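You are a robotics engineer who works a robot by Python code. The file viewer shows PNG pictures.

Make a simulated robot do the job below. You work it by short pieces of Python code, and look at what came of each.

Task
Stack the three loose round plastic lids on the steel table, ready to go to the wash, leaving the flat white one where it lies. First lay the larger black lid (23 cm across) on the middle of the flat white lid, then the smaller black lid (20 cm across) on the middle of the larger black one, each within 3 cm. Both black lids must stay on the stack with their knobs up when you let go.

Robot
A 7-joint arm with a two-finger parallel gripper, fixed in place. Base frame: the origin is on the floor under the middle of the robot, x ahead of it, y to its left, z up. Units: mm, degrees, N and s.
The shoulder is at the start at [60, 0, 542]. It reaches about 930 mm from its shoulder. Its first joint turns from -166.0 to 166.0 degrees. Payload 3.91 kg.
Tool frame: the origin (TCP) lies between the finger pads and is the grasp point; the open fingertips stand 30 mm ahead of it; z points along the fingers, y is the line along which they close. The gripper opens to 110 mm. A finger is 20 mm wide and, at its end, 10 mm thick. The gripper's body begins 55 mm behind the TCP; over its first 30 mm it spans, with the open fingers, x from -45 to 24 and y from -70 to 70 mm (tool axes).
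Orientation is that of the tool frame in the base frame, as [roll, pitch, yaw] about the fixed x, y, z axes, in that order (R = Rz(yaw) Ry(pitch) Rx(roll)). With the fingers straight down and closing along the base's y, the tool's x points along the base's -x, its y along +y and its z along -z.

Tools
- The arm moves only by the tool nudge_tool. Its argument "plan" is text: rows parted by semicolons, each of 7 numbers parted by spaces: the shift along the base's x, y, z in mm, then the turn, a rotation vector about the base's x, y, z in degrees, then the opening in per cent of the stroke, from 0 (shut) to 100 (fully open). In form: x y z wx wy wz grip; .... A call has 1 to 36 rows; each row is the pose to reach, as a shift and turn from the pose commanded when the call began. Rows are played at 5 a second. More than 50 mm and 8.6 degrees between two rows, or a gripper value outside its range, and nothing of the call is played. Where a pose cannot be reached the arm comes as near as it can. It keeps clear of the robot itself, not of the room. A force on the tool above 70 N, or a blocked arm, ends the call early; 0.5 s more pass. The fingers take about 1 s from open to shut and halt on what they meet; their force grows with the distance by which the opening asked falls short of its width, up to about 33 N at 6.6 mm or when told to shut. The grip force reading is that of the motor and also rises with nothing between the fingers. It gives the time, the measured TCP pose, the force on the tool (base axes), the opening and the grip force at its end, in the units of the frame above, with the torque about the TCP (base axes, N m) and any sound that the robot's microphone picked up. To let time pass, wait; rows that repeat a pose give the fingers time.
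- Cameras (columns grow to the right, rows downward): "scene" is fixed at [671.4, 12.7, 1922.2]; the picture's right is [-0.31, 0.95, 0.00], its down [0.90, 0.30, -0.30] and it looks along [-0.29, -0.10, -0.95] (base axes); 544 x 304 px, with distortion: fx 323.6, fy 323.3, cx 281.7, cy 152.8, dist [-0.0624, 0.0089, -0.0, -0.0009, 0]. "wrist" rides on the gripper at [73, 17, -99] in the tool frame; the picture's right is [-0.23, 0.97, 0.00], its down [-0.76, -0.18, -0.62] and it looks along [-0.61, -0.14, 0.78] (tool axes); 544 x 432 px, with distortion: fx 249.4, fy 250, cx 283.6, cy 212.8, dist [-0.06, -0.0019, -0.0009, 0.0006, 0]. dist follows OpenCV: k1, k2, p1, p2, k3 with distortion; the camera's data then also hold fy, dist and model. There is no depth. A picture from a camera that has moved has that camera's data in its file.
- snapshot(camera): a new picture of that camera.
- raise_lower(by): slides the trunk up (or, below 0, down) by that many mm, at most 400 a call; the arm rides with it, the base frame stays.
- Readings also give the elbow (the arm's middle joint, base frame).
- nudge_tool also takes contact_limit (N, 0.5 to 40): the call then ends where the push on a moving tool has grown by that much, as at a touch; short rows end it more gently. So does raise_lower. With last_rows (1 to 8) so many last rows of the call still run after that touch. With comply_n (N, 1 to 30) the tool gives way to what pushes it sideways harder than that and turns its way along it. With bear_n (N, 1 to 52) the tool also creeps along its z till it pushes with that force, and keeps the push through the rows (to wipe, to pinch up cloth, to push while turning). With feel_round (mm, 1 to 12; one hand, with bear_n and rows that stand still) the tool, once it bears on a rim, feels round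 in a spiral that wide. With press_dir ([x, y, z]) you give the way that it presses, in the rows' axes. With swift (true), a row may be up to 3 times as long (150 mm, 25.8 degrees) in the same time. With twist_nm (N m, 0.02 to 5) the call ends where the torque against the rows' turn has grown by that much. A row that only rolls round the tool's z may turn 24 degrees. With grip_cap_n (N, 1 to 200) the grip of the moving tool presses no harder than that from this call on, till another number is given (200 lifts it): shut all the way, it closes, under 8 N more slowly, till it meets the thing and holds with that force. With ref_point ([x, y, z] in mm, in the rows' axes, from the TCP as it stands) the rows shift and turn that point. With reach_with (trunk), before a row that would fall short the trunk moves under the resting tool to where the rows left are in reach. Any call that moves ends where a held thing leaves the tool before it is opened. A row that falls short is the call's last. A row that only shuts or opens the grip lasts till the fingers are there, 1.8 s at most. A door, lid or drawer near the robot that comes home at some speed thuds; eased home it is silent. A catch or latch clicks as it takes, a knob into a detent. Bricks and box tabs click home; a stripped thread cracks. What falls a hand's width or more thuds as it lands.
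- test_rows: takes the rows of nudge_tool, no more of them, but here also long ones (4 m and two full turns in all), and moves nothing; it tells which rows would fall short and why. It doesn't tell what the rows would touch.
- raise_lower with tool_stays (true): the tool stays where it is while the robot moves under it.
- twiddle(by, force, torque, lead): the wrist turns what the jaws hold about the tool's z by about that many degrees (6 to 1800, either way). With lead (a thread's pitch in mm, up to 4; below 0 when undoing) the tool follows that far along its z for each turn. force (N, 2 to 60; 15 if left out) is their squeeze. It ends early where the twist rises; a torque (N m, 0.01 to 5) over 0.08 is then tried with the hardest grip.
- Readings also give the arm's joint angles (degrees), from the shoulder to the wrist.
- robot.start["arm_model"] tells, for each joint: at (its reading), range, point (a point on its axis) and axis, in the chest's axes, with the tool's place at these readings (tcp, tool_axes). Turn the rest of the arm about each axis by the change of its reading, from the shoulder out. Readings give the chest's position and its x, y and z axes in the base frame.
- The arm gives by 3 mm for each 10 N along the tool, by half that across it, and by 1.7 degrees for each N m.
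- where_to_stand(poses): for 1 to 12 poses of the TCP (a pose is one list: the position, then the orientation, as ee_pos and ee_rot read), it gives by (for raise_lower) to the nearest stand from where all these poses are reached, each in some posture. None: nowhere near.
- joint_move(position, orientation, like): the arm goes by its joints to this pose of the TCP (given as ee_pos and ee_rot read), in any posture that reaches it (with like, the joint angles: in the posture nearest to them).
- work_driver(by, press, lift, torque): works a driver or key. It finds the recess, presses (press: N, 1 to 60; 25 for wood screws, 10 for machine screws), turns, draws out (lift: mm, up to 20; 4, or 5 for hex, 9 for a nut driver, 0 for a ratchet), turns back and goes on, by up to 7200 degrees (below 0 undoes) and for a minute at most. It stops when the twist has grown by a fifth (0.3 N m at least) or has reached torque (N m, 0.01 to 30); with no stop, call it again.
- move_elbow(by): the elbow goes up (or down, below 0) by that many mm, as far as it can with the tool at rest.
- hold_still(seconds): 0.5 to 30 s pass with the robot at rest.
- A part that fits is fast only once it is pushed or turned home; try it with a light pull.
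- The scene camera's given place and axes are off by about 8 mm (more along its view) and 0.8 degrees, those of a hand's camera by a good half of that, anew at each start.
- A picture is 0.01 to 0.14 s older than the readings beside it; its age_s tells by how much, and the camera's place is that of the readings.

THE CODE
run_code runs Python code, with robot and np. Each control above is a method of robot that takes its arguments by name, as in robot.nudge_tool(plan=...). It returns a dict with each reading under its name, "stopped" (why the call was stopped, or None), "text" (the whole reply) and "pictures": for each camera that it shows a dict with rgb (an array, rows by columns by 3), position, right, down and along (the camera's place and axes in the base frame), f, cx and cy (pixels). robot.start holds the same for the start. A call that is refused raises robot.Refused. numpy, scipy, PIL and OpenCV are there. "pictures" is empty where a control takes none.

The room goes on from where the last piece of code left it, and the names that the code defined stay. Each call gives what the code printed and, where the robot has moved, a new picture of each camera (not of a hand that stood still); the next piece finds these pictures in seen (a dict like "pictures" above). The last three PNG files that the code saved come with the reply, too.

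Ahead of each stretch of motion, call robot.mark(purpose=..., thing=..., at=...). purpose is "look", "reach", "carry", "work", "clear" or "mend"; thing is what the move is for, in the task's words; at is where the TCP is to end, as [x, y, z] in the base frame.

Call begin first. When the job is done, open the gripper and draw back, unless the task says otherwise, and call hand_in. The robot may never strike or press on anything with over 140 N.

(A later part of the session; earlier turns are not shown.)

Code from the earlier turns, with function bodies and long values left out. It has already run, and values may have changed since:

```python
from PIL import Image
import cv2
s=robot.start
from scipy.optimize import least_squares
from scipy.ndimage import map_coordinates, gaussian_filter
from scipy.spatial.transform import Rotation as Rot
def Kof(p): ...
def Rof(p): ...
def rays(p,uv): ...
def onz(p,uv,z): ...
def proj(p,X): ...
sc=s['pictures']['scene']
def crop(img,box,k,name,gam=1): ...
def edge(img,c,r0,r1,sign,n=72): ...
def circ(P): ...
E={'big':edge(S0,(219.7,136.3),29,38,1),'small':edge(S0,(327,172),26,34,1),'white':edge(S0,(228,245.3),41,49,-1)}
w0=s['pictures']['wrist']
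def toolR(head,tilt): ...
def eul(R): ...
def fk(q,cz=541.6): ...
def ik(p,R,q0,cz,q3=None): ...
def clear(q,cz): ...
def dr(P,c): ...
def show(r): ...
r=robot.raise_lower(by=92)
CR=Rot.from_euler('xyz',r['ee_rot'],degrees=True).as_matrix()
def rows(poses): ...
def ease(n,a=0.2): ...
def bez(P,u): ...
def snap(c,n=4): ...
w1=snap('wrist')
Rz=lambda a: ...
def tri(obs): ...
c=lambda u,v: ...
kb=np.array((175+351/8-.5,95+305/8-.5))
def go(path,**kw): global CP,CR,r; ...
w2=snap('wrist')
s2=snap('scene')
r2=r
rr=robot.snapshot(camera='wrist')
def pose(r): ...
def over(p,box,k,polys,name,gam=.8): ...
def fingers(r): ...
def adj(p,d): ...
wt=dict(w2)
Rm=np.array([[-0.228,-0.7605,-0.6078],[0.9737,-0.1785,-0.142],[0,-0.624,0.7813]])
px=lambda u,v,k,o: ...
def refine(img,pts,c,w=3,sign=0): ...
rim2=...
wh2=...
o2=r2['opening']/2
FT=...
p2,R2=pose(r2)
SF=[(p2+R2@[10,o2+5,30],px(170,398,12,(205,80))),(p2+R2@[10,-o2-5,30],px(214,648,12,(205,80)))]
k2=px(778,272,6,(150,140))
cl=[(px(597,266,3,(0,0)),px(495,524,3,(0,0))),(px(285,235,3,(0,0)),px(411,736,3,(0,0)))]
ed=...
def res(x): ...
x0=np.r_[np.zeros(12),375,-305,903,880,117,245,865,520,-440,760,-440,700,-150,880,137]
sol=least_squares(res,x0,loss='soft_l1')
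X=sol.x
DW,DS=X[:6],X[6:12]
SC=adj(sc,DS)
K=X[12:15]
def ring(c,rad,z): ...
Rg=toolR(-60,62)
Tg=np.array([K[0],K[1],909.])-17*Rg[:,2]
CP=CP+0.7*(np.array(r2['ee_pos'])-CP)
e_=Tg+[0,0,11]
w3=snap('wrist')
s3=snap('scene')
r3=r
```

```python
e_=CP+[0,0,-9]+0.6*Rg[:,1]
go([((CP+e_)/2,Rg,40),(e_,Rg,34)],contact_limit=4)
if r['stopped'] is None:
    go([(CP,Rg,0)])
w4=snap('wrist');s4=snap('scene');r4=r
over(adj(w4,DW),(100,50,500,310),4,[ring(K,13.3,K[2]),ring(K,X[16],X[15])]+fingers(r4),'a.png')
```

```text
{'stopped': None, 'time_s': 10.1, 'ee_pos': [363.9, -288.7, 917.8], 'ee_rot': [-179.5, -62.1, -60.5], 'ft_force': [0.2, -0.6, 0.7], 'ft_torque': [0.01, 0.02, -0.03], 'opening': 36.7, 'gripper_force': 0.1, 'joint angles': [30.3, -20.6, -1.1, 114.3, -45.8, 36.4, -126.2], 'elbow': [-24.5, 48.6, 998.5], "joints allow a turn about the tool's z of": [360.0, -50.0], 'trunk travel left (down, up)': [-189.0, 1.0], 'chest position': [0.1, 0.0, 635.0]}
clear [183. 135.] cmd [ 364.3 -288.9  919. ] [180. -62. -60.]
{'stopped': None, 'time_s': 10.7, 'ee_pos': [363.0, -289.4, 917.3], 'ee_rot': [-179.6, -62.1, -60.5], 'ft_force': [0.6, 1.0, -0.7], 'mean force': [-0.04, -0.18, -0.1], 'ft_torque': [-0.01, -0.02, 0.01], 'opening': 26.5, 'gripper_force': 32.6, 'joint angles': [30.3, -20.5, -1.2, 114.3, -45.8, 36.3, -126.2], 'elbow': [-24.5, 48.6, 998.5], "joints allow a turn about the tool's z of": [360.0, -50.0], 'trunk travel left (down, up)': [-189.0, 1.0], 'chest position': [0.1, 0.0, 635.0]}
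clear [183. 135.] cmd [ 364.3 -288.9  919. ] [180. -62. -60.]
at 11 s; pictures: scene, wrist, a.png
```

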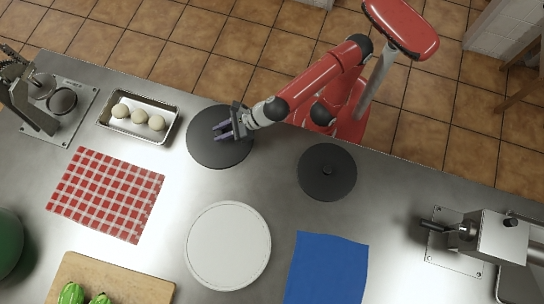

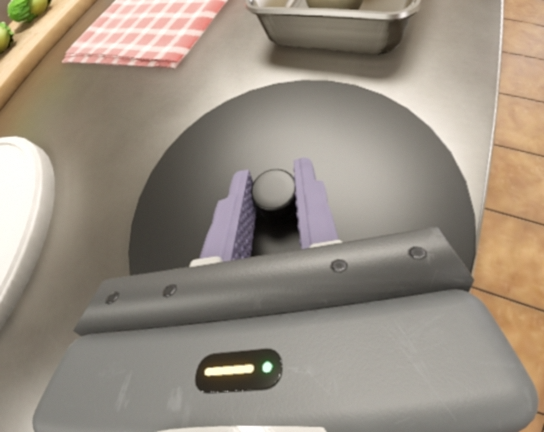

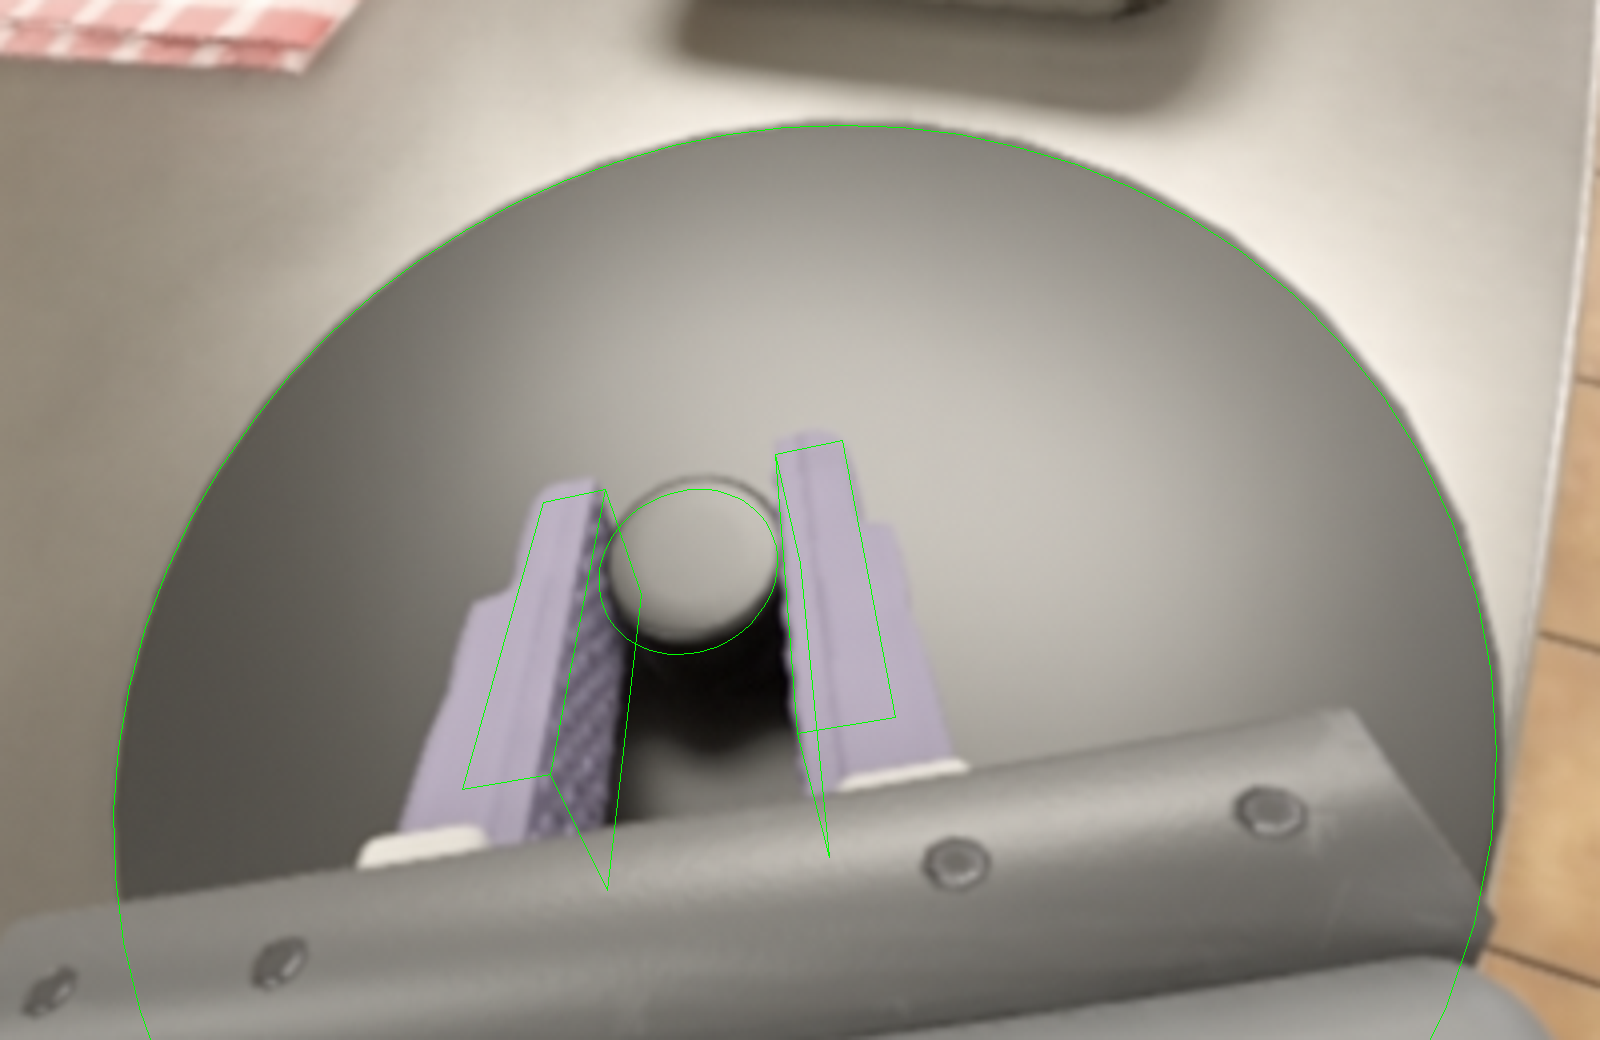

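```python
gro=[px(u,v,8,(175,190)) for u,v in [(420,115),(245,172),(194,213),(140,286),(100,413),(93,460),(101,525),(186,684),(258,740),(597,163),(668,228),(708,294),(724,528),(708,568)]]
for z in (885,890,895): print(z,circ(onz(SC,gro,z)),circ(onz(SC,[px(u,v,8,(175,190)) for u,v in [(430,80),(250,131),(600,129),(700,222),(770,430),(740,585),(650,718),(530,795),(400,815),(270,785),(170,712)]],z)))
WC=circ(onz(SC,gro,893))[0][:2]
Kt=Rg.T@(K+[0,-1,0]-np.array([363.6,-289,917.4])); print('knob in tool',Kt)
CP=np.array([363.7,-289,917.5])
Rw=toolR(-27,62); Tw=np.r_[WC,0]-Rw@Kt; Tw[2]=917.5+42
print(Tw)
path=[]
for u in ease(20,.25):
    v=np.clip((u-.08)/.92,0,1); v=v*v*(3-2*v)
    path.append((bez([CP,CP+[0,0,95],Tw+[-40,-18,35],Tw],u),toolR(-60+33*v,62),0))
print([p.round(0).tolist() for p,_,_ in path])
robot.mark(purpose='carry',thing='larger black lid',at=[round(Tw[0]),round(Tw[1]),934])
go(path)
w5=snap('wrist');s5=snap('scene');r5=r
p5,R5=pose(r5);K5=p5+R5@Kt
over(adj(w5,DW),(50,20,544,330),3,[ring(K5,13.3,K5[2]),ring(K5,X[16],K5[2]-22.1),ring(WC,133,893)],'a.png')
over(adj(s5,DS),(170,90,350,304),6,[ring(K5,X[16],K5[2]-22.1)],'b.png')
```

```text
885 (array([ 693.91324394, -153.53838107,  122.71451901]), np.float64(0.2640020838095012)) (array([ 694.63775349, -153.52989839,  135.67493673]), np.float64(0.9787443332104999))
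890 (array([ 693.77277968, -152.73388097,  122.11207533]), np.float64(0.2626729259340763)) (array([ 694.49201258, -152.72323865,  135.00800466]), np.float64(0.9755688472846202))
895 (array([ 693.63231476, -151.929381  ,  121.50963375]), np.float64(0.2613431874481691)) (array([ 694.34633739, -151.91661417,  134.34111632]), np.float64(0.9723629492282555))
knob in tool [ 2.5032803  -0.736462   16.92749515]
[ 678.98996165 -145.58845183  959.5       ]
[[364.0, -289.0, 919.0], [364.0, -289.0, 925.0], [367.0, -288.0, 933.0], [372.0, -285.0, 944.0], [384.0, -280.0, 956.0], [402.0, -271.0, 967.0], [424.0, -261.0, 975.0], [450.0, -250.0, 981.0], [477.0, -237.0, 985.0], [506.0, -224.0, 987.0], [536.0, -211.0, 988.0], [565.0, -197.0, 986.0], [593.0, -185.0, 984.0], [619.0, -173.0, 980.0], [642.0, -162.0, 975.0], [659.0, -155.0, 970.0], [669.0, -150.0, 966.0], [675.0, -147.0, 962.0], [678.0, -146.0, 960.0], [679.0, -146.0, 960.0]]
{'stopped': None, 'time_s': 15.5, 'ee_pos': [679.9, -145.1, 959.5], 'ee_rot': [-179.9, -62.0, -27.2], 'ft_force': [0.2, 0.0, -0.9], 'ft_torque': [-0.02, 0.02, -0.01], 'opening': 26.2, 'gripper_force': 33.1, 'joint angles': [13.6, 12.7, 7.3, 72.7, -31.7, 38.1, -145.4], 'elbow': [177.4, -23.9, 989.0], "joints allow a turn about the tool's z of": [360.0, -30.0], 'trunk travel left (down, up)': [-189.0, 1.0], 'chest position': [1.5, 0.4, 633.9]}
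clear [ 98. 124.] cmd [ 679.  -145.6  959.5] [180. -62. -27.]
at 16 s; pictures: scene, wrist, a.png, b.png
```

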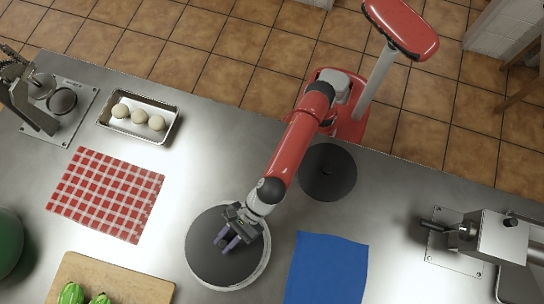

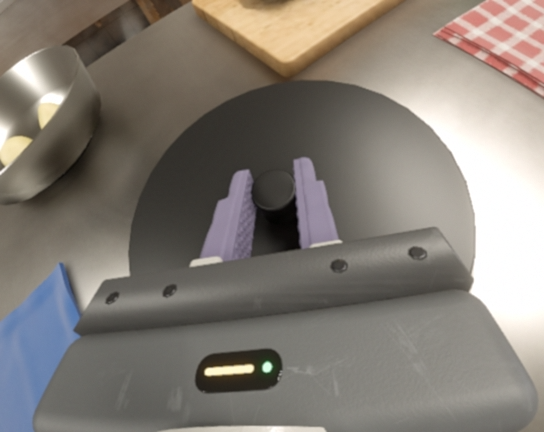

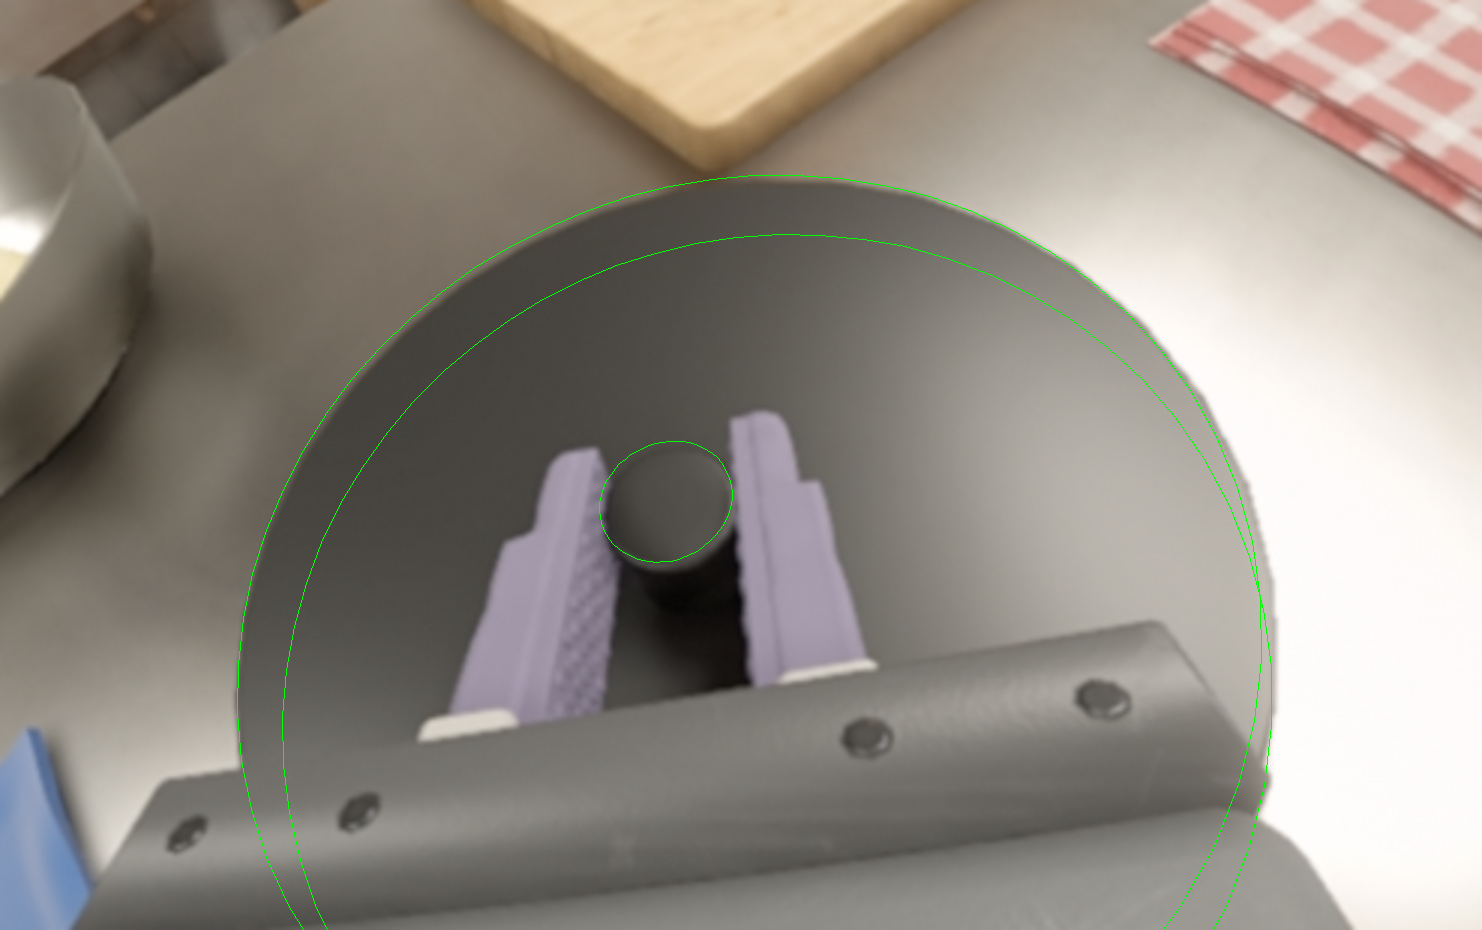

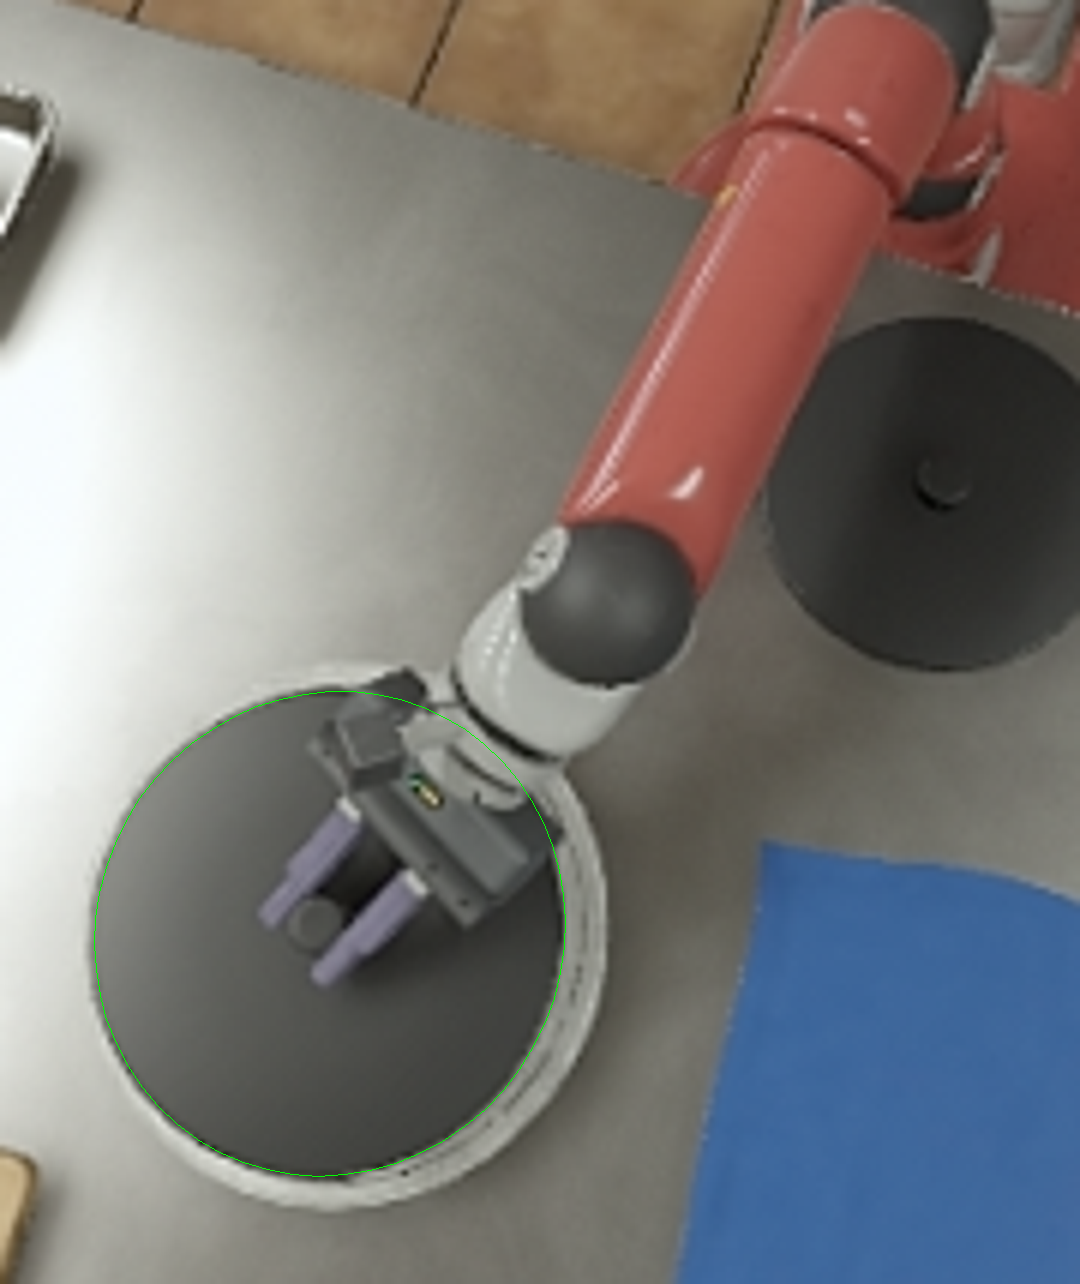

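```python
cc=proj(SC,[*K5[:2],K5[2]-22])[0]
e5=edge(s5['img'],cc,38,43,1); e5=np.r_[e5[:50]]
cb=circ(onz(SC,e5,K5[2]-22.1));print(cb,WC)
d=np.r_[WC-cb[0][:2],0]; print(d)
assert np.linalg.norm(d)<6
st=CP.copy()
go([(st+d*min(1,z/10)-[0,0,z],Rw,0) for z in (5,10,15,19,22,24,26,28,30,32,34,36,38,40)],contact_limit=3)
w6=snap('wrist');s6=snap('scene');r6=r
crop(s6['img'],(175,190,285,300),9,'b.png',.8)
```

```text
(array([ 695.06779225, -153.22632461,  115.37313852]), np.float64(0.28107434508467577)) [ 693.6885008  -152.25118097]
[-1.37929145  0.97514365  0.        ]
{'stopped': "stopped in row 11: the force on the tool changed by as much as was asked; the commanded pose now lies on the row's line, as far along as the tool got", 'time_s': 18.2, 'ee_pos': [677.2, -143.5, 931.7], 'ee_rot': [-179.6, -62.1, -27.5], 'ft_force': [0.0, -0.8, -0.1], 'ft_torque': [0.05, -0.11, -0.03], 'opening': 26.2, 'gripper_force': 33.2, 'joint angles': [12.7, 11.7, 6.0, 78.8, -34.9, 33.5, -140.9], 'elbow': [170.8, -22.0, 990.5], "joints allow a turn about the tool's z of": [360.0, -30.0], 'trunk travel left (down, up)': [-189.0, 1.0], 'chest position': [1.5, 0.4, 633.9], 'stopped in row 11': "the force on the tool changed by as much as was asked; the commanded pose now lies on the row's line, as far along as the tool got"}
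time_s: 18.2
ee_pos: [677.2, -143.5, 931.7]
ee_rot: [-179.6, -62.1, -27.5]
ft_force: [0.0, -0.8, -0.1]
ft_torque: [0.05, -0.11, -0.03]
opening: 26.2
gripper_force: 33.2
joint angles: [12.7, 11.7, 6.0, 78.8, -34.9, 33.5, -140.9]
elbow: [170.8, -22.0, 990.5]
joints allow a turn about the tool's z of: [360.0, -30.0]
trunk travel left (down, up): [-189.0, 1.0]
chest position: [1.5, 0.4, 633.9]
chest axes: [[1.0, 0.0, -0.002], [0.0, 1.0, -0.0006], [0.002, 0.0006, 1.0]]
stopped in row 11: the force on the tool changed by as much as was asked; the commanded pose now lies on the row's line, as far along as the tool got
clear [103. 122.] cmd [ 677.2 -143.5  931.7] [-179.6  -62.1  -27.5]
at 18 s; pictures: scene, wrist, b.png
```

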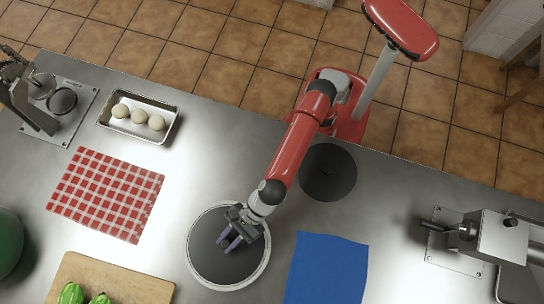

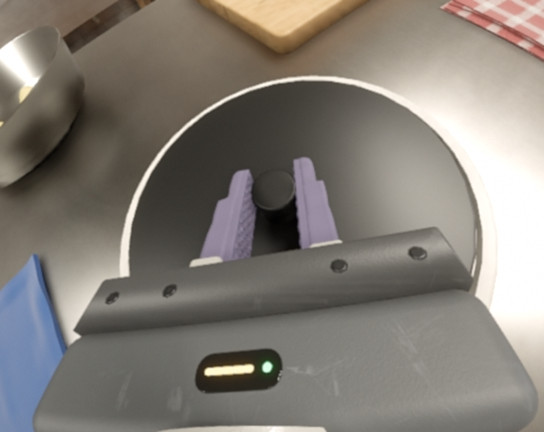

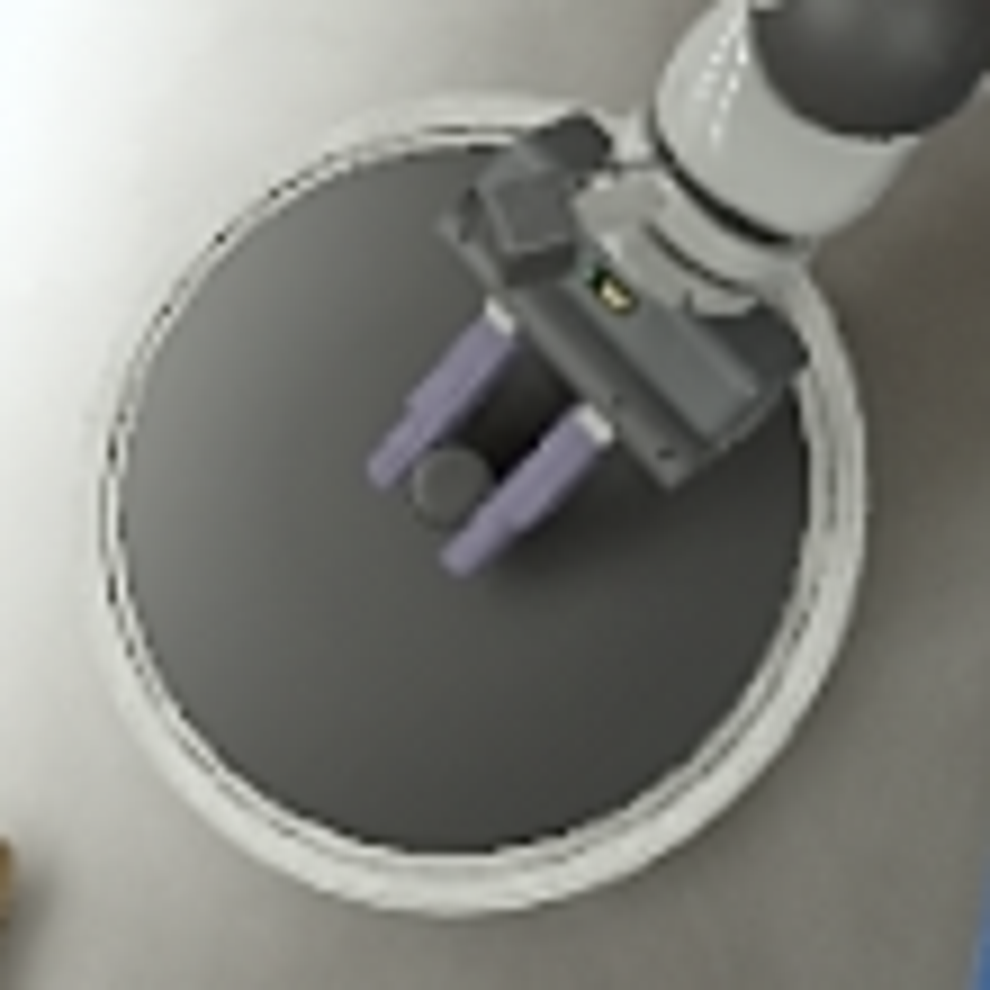

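```python
ks=px(1221,594,8,(175,95))
for z in (884,889): print(circ(onz(SC,E['small'],z)),circ(onz(SC,E['big'],z)))
for z in (908,912,916): print(onz(SC,[ks,kb],z).round(1).tolist())
KS=onz(SC,[ks],912)[0]
def sm(u,a,b): v=np.clip((u-a)/(b-a),0,1); return v*v*(3-2*v)
for H in (6,2,-3):
    Rs=toolR(H,62); Ts=np.array([KS[0],KS[1],909.])-17*Rs[:,2]; e_=Ts+[0,0,32]
    path=[(CP,CR,45)]+[(bez([CP,CP+[0,0,85],e_+[0,0,65],e_],u),toolR(-27+(H+27)*sm(u,.1,.9),62),45+5*u) for u in ease(22,.2)]
    print(H,robot.test_rows(plan=rows(path))['text'])
    q=np.array(r['joint angles'])
    for p,R,g in path[::2]:
        q,e=ik(p,R,q,634,0)
        if H==2: print(p.round(0),q.round(0),round(e,1),clear(q,634),fk(q,634)[2][3].round(0))
```

```text
(array([378.47126209,  72.25490713,  99.3515837 ]), np.float64(0.35241138889767143)) (array([ 372.23136243, -301.98345187,  116.34954473]), np.float64(0.5747108775639376))
(array([379.87720149,  71.95219578,  98.86385745]), np.float64(0.3509334323520008)) (array([ 373.66876505, -300.4526995 ,  115.77883608]), np.float64(0.5724264503608509))
[[376.6, 70.9, 908.0], [371.3, -302.4, 908.0]]
[[377.8, 70.7, 912.0], [372.5, -301.1, 912.0]]
[[379.0, 70.4, 916.0], [373.6, -299.8, 916.0]]
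6 every row is in reach
2 every row is in reach
[ 677. -144.  932.] [   8.   12.    0.   79.  -32.   33. -142.] 0.0 [101. 121.] [173. -15. 993.]
[ 677. -143.  938.] [   8.   12.    0.   78.  -31.   34. -144.] 0.0 [101. 122.] [173. -15. 993.]
[ 668. -137.  955.] [   7.   11.    0.   76.  -30.   37. -145.] 0.0 [107. 128.] [166. -13. 995.]
[ 639. -118.  975.] [   6.    6.    0.   79.  -29.   38. -147.] 0.0 [130. 143.] [ 137.   -7. 1003.]
[597. -89. 988.] [   4.   -1.    0.   85.  -25.   38. -151.] 0.0 [163. 161.] [  90.   -2. 1009.]
[547. -55. 995.] [   1.  -10.   -0.   92.  -21.   38. -156.] 0.0 [183. 177.] [  34.    1. 1010.]
[493. -19. 996.] [  -2.  -18.   -0.   99.  -17.   39. -161.] 0.0 [183. 188.] [ -20.   -3. 1002.]
[443.  16. 992.] [  -8.  -26.    0.  105.  -16.   40. -162.] 0.0 [183. 196.] [-68. -17. 988.]
[401.  44. 982.] [ -15.  -32.    0.  110.  -20.   42. -158.] 0.0 [183. 198.] [-100.  -43.  972.]
[372.  64. 967.] [ -24.  -36.    0.  115.  -28.   44. -149.] 0.0 [183. 192.] [-113.  -75.  960.]
[363.  70. 954.] [ -27.  -37.    0.  118.  -32.   45. -143.] 0.0 [183. 182.] [-115.  -90.  955.]
[363.  70. 949.] [ -28.  -38.    0.  119.  -33.   44. -142.] 0.0 [183. 178.] [-115.  -92.  954.]
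-3 every row is in reach
at 18 s; pictures: scene, wrist
```

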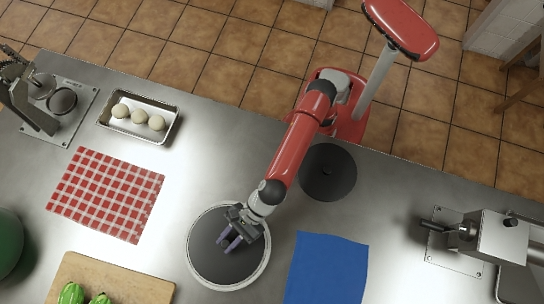

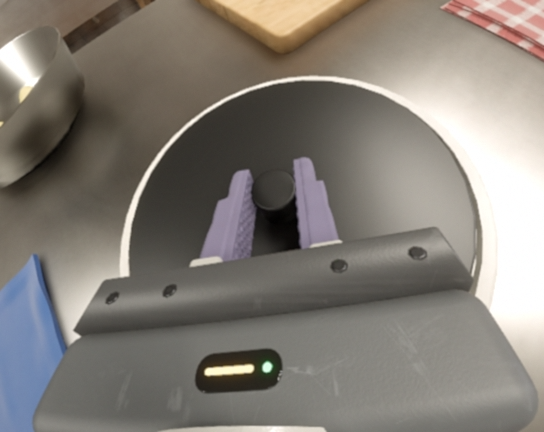

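```python
T1=CP.copy()
e_=CP+[-14,8,34]
robot.mark(purpose='clear',thing='larger black lid',at=e_.round(0).tolist())
go([(CP,CR,46)]+[(bez([CP,CP+[0,0,18],e_],u),CR,46) for u in (.2,.6,1)])
w7=snap('wrist');s7=snap('scene');r7=r
H=2;Rs=toolR(H,62); Ts=np.array([KS[0]+1,KS[1],909.])-17*Rs[:,2]; e_=Ts+[0,0,30]
if r['stopped'] is None:
    robot.mark(purpose='reach',thing='smaller black lid',at=Ts.round(0).tolist())
    go([(bez([CP,CP+[-50,32,35],e_+[5,-3,65],e_],u),toolR(-27+(H+27)*sm(u,0,.92),62),46+4*u) for u in ease(18,.25)])
w8=snap('wrist');s8=snap('scene');r8=r
over(adj(w8,DW),(100,50,500,310),4,[ring(KS,14,KS[2]),ring(KS,14,KS[2]-20),ring(KS,98,889)]+fingers(r8),'a.png')
crop(s8['img'],(175,120,385,300),7,'b.png',.7)
```

```text
{'stopped': None, 'time_s': 19.8, 'ee_pos': [664.2, -135.8, 964.7], 'ee_rot': [-179.8, -62.2, -27.4], 'ft_force': [0.6, -0.4, 0.4], 'ft_torque': [0.0, -0.01, 0.0], 'opening': 50.7, 'gripper_force': 0.1, 'joint angles': [13.1, 10.1, 7.3, 75.4, -32.2, 38.3, -144.4], 'elbow': [159.1, -17.3, 993.5], "joints allow a turn about the tool's z of": [330.0, -30.0], 'trunk travel left (down, up)': [-189.0, 1.0], 'chest position': [1.4, 0.4, 633.9]}
clear [111. 132.] cmd [ 663.2 -135.5  965.7] [-179.6  -62.1  -27.5]
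{'stopped': None, 'time_s': 24.3, 'ee_pos': [364.5, 70.3, 946.2], 'ee_rot': [179.7, -62.0, 2.7], 'ft_force': [-0.2, 0.4, 0.6], 'ft_torque': [-0.02, -0.01, 0.05], 'opening': 53.3, 'gripper_force': 0.0, 'joint angles': [-17.2, -37.6, 3.5, 119.0, -22.5, 40.5, -152.2], 'elbow': [-128.5, -57.2, 950.4], "joints allow a turn about the tool's z of": [120.0, -50.0], 'trunk travel left (down, up)': [-189.0, 1.0], 'chest position': [-1.0, 1.0, 634.4]}
clear [183. 175.] cmd [363.8  70.2 947. ] [180. -62.   2.]
at 24 s; pictures: scene, wrist, a.png, b.png
```

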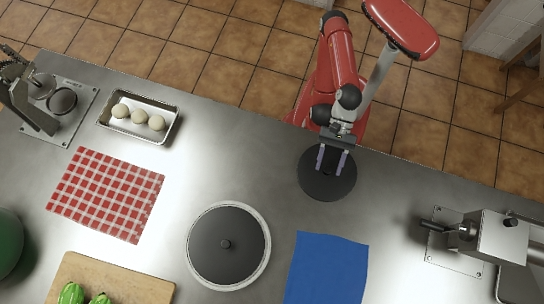

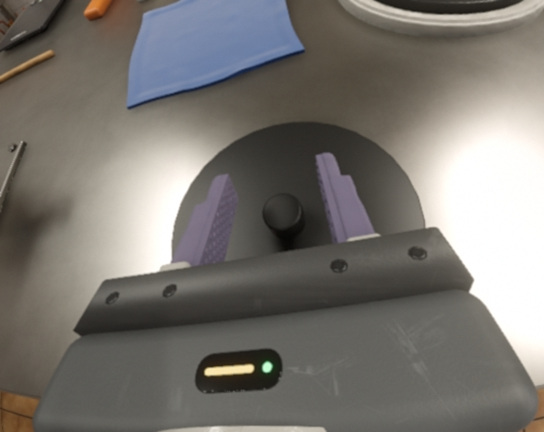

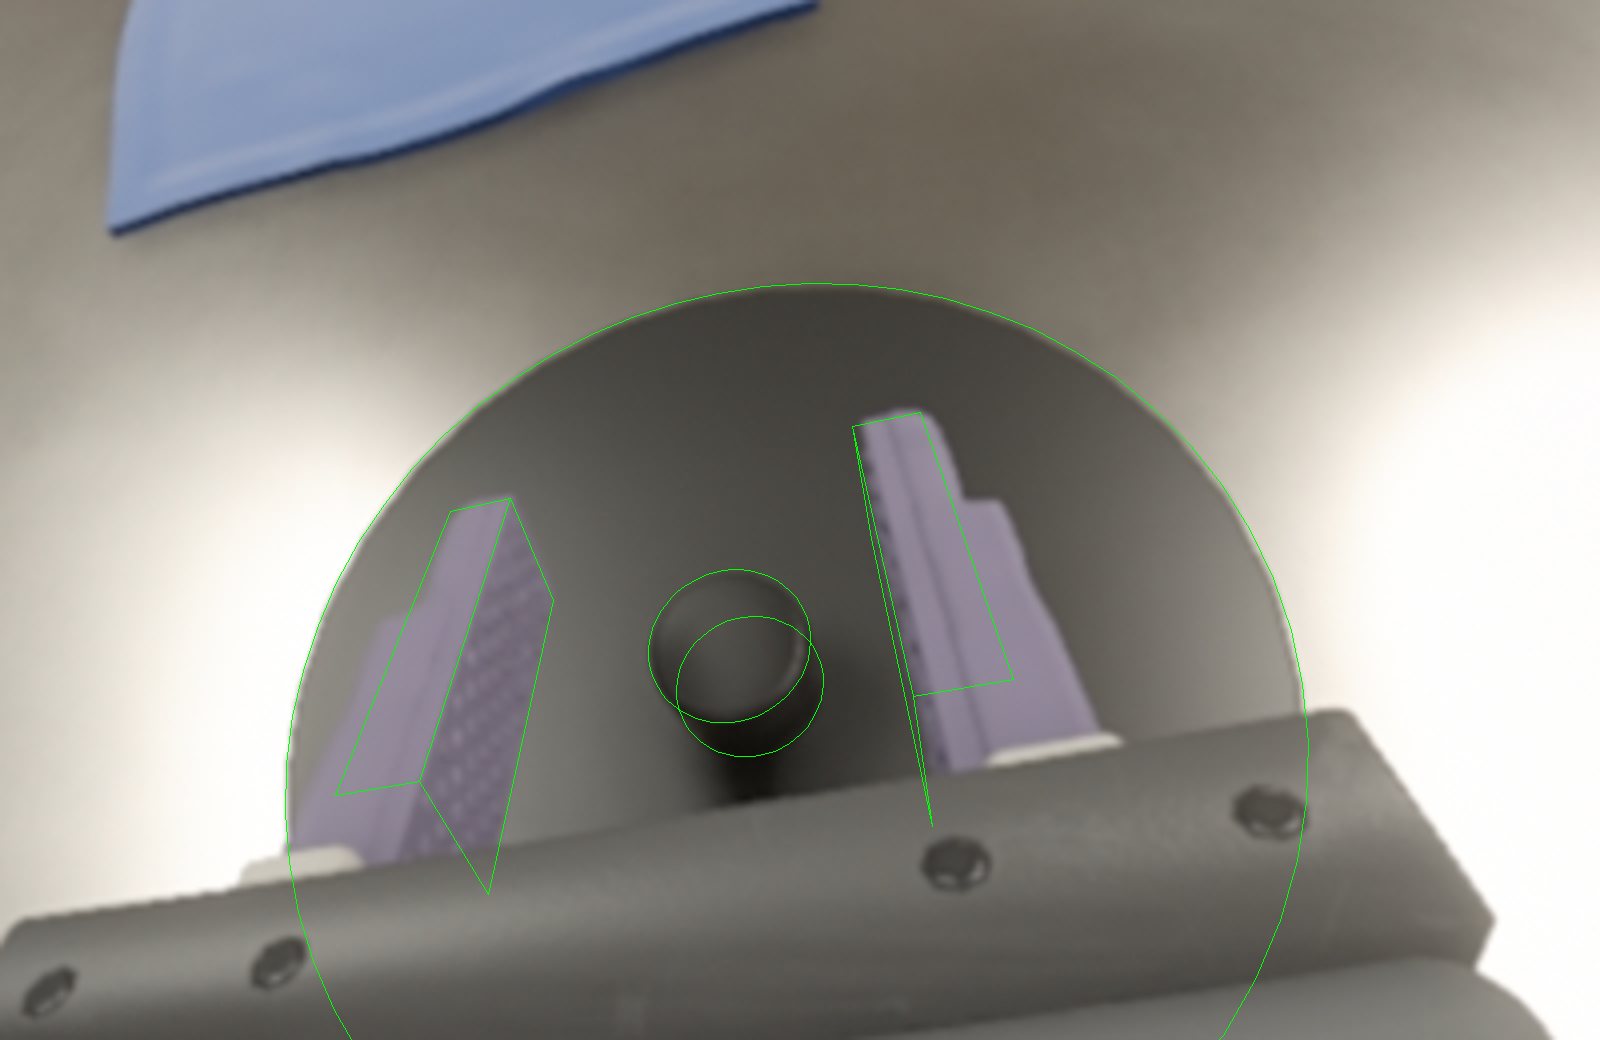

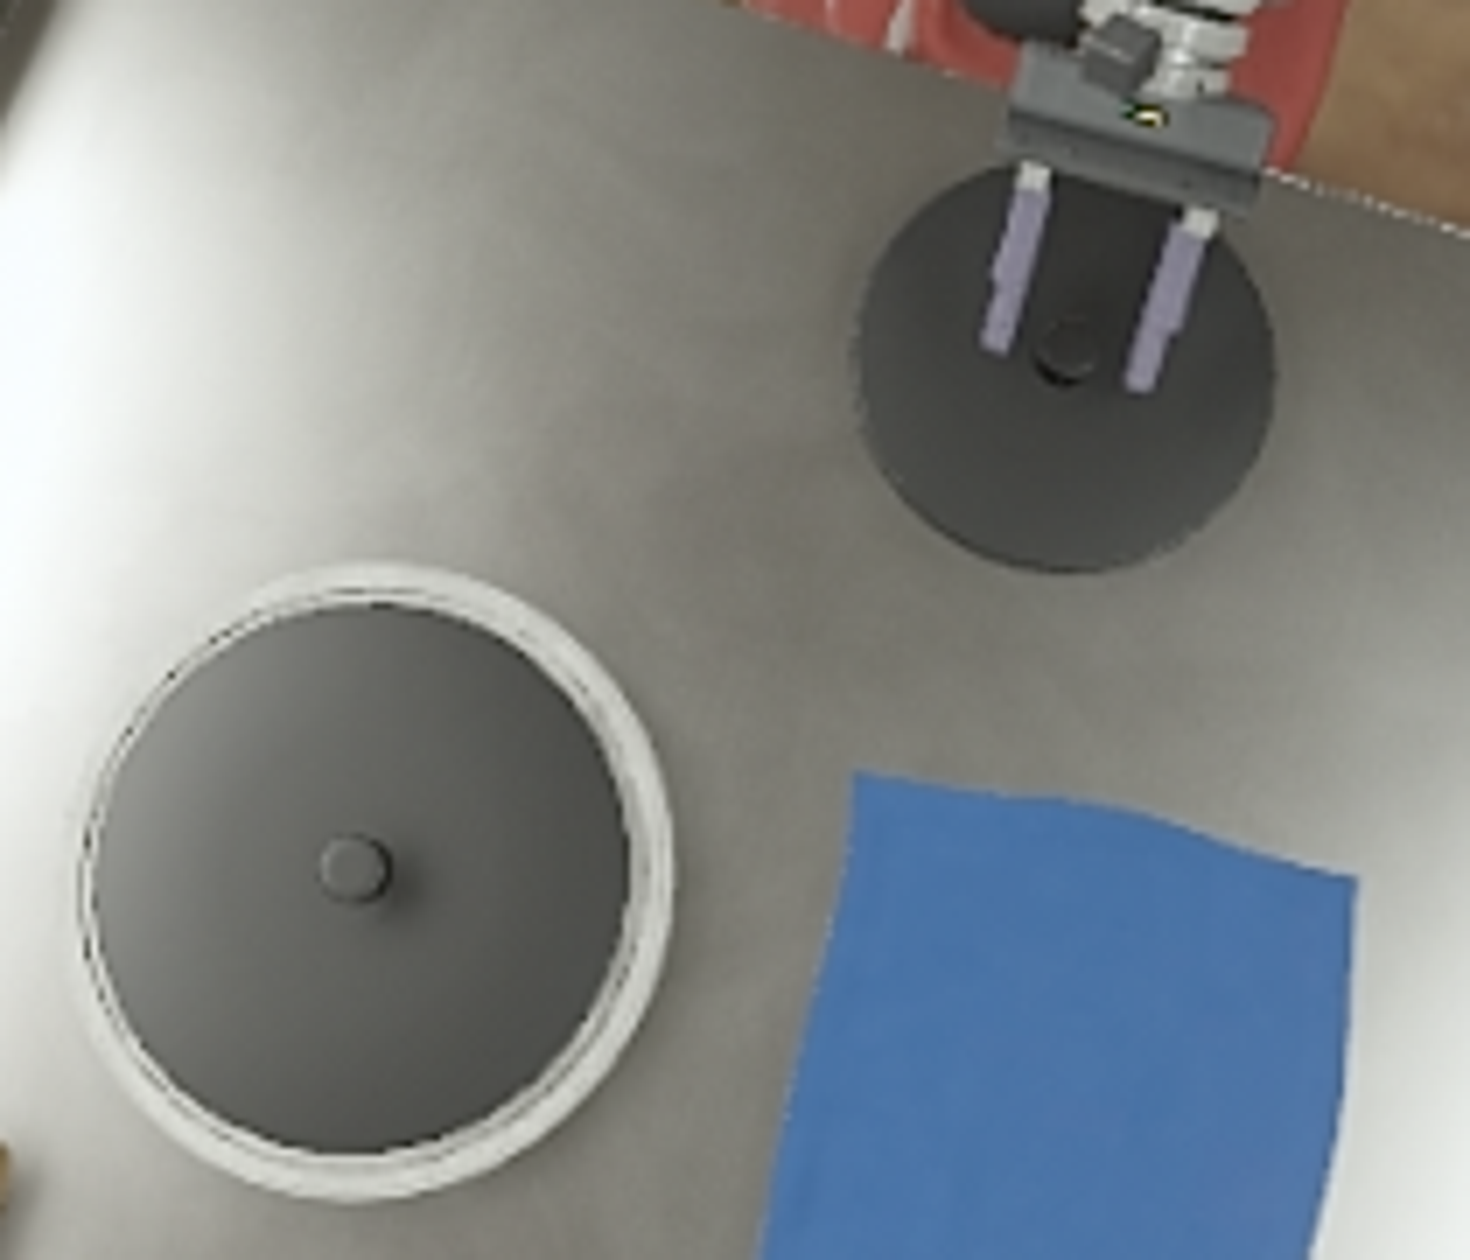

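```python
st=CP.copy(); e_=CP+[-1.6,-0.3,-30]
go([(st+(e_-st)*u,Rs,50-14*u) for u in (.17,.34,.51,.68,.85,1)],contact_limit=4)
if r['stopped'] is None:
    go([(CP,Rs,0)])
w9=snap('wrist');s9=snap('scene');r9=r
over(adj(w9,DW),(100,50,500,310),4,[ring(KS,14,KS[2]),ring(KS,98,887)]+fingers(r9),'a.png',.6)
KB=onz(SC,[px(354,868,7,(175,120))],926)[0]
cB=circ(onz(SC,edge(s8['img'],px(360,878,7,(175,120)),36,41,1),903));print(KB,cB,WC)
over(adj(w7,DW),(100,50,500,310),4,[ring(KB,13.3,926),ring(KB,114.5,903.5)],'b.png',.6)
```

```text
{'stopped': None, 'time_s': 26.2, 'ee_pos': [362.9, 69.5, 917.1], 'ee_rot': [179.2, -62.1, 3.1], 'ft_force': [0.0, 0.0, -0.1], 'ft_torque': [-0.03, 0.02, 0.02], 'opening': 39.3, 'gripper_force': 0.0, 'joint angles': [-16.2, -39.0, 4.0, 124.7, -23.9, 36.2, -150.2], 'elbow': [-137.5, -55.6, 948.1], "joints allow a turn about the tool's z of": [120.0, -50.0], 'trunk travel left (down, up)': [-189.0, 1.0], 'chest position': [-1.1, 1.0, 634.4]}
clear [183. 148.] cmd [362.2  69.9 917. ] [180. -62.   2.]
{'stopped': None, 'time_s': 26.8, 'ee_pos': [362.6, 69.4, 917.3], 'ee_rot': [179.8, -62.1, 2.5], 'ft_force': [0.4, 0.0, -0.2], 'mean force': [0.35, -0.13, 0.43], 'ft_torque': [-0.08, -0.03, 0.03], 'opening': 26.2, 'gripper_force': 33.2, 'joint angles': [-16.4, -39.0, 3.8, 124.6, -23.7, 36.3, -150.2], 'elbow': [-139.7, -57.8, 948.2], "joints allow a turn about the tool's z of": [120.0, -50.0], 'trunk travel left (down, up)': [-189.0, 1.0], 'chest position': [-1.1, 1.0, 634.4]}
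clear [183. 148.] cmd [362.2  69.9 917. ] [180. -62.   2.]
[ 693.17543018 -151.03841846  926.        ] (array([ 693.93685949, -151.53729146,  114.98950687]), np.float64(0.23316709146450165)) [ 693.6885008  -152.25118097]
at 27 s; pictures: scene, wrist, a.png, b.png
```

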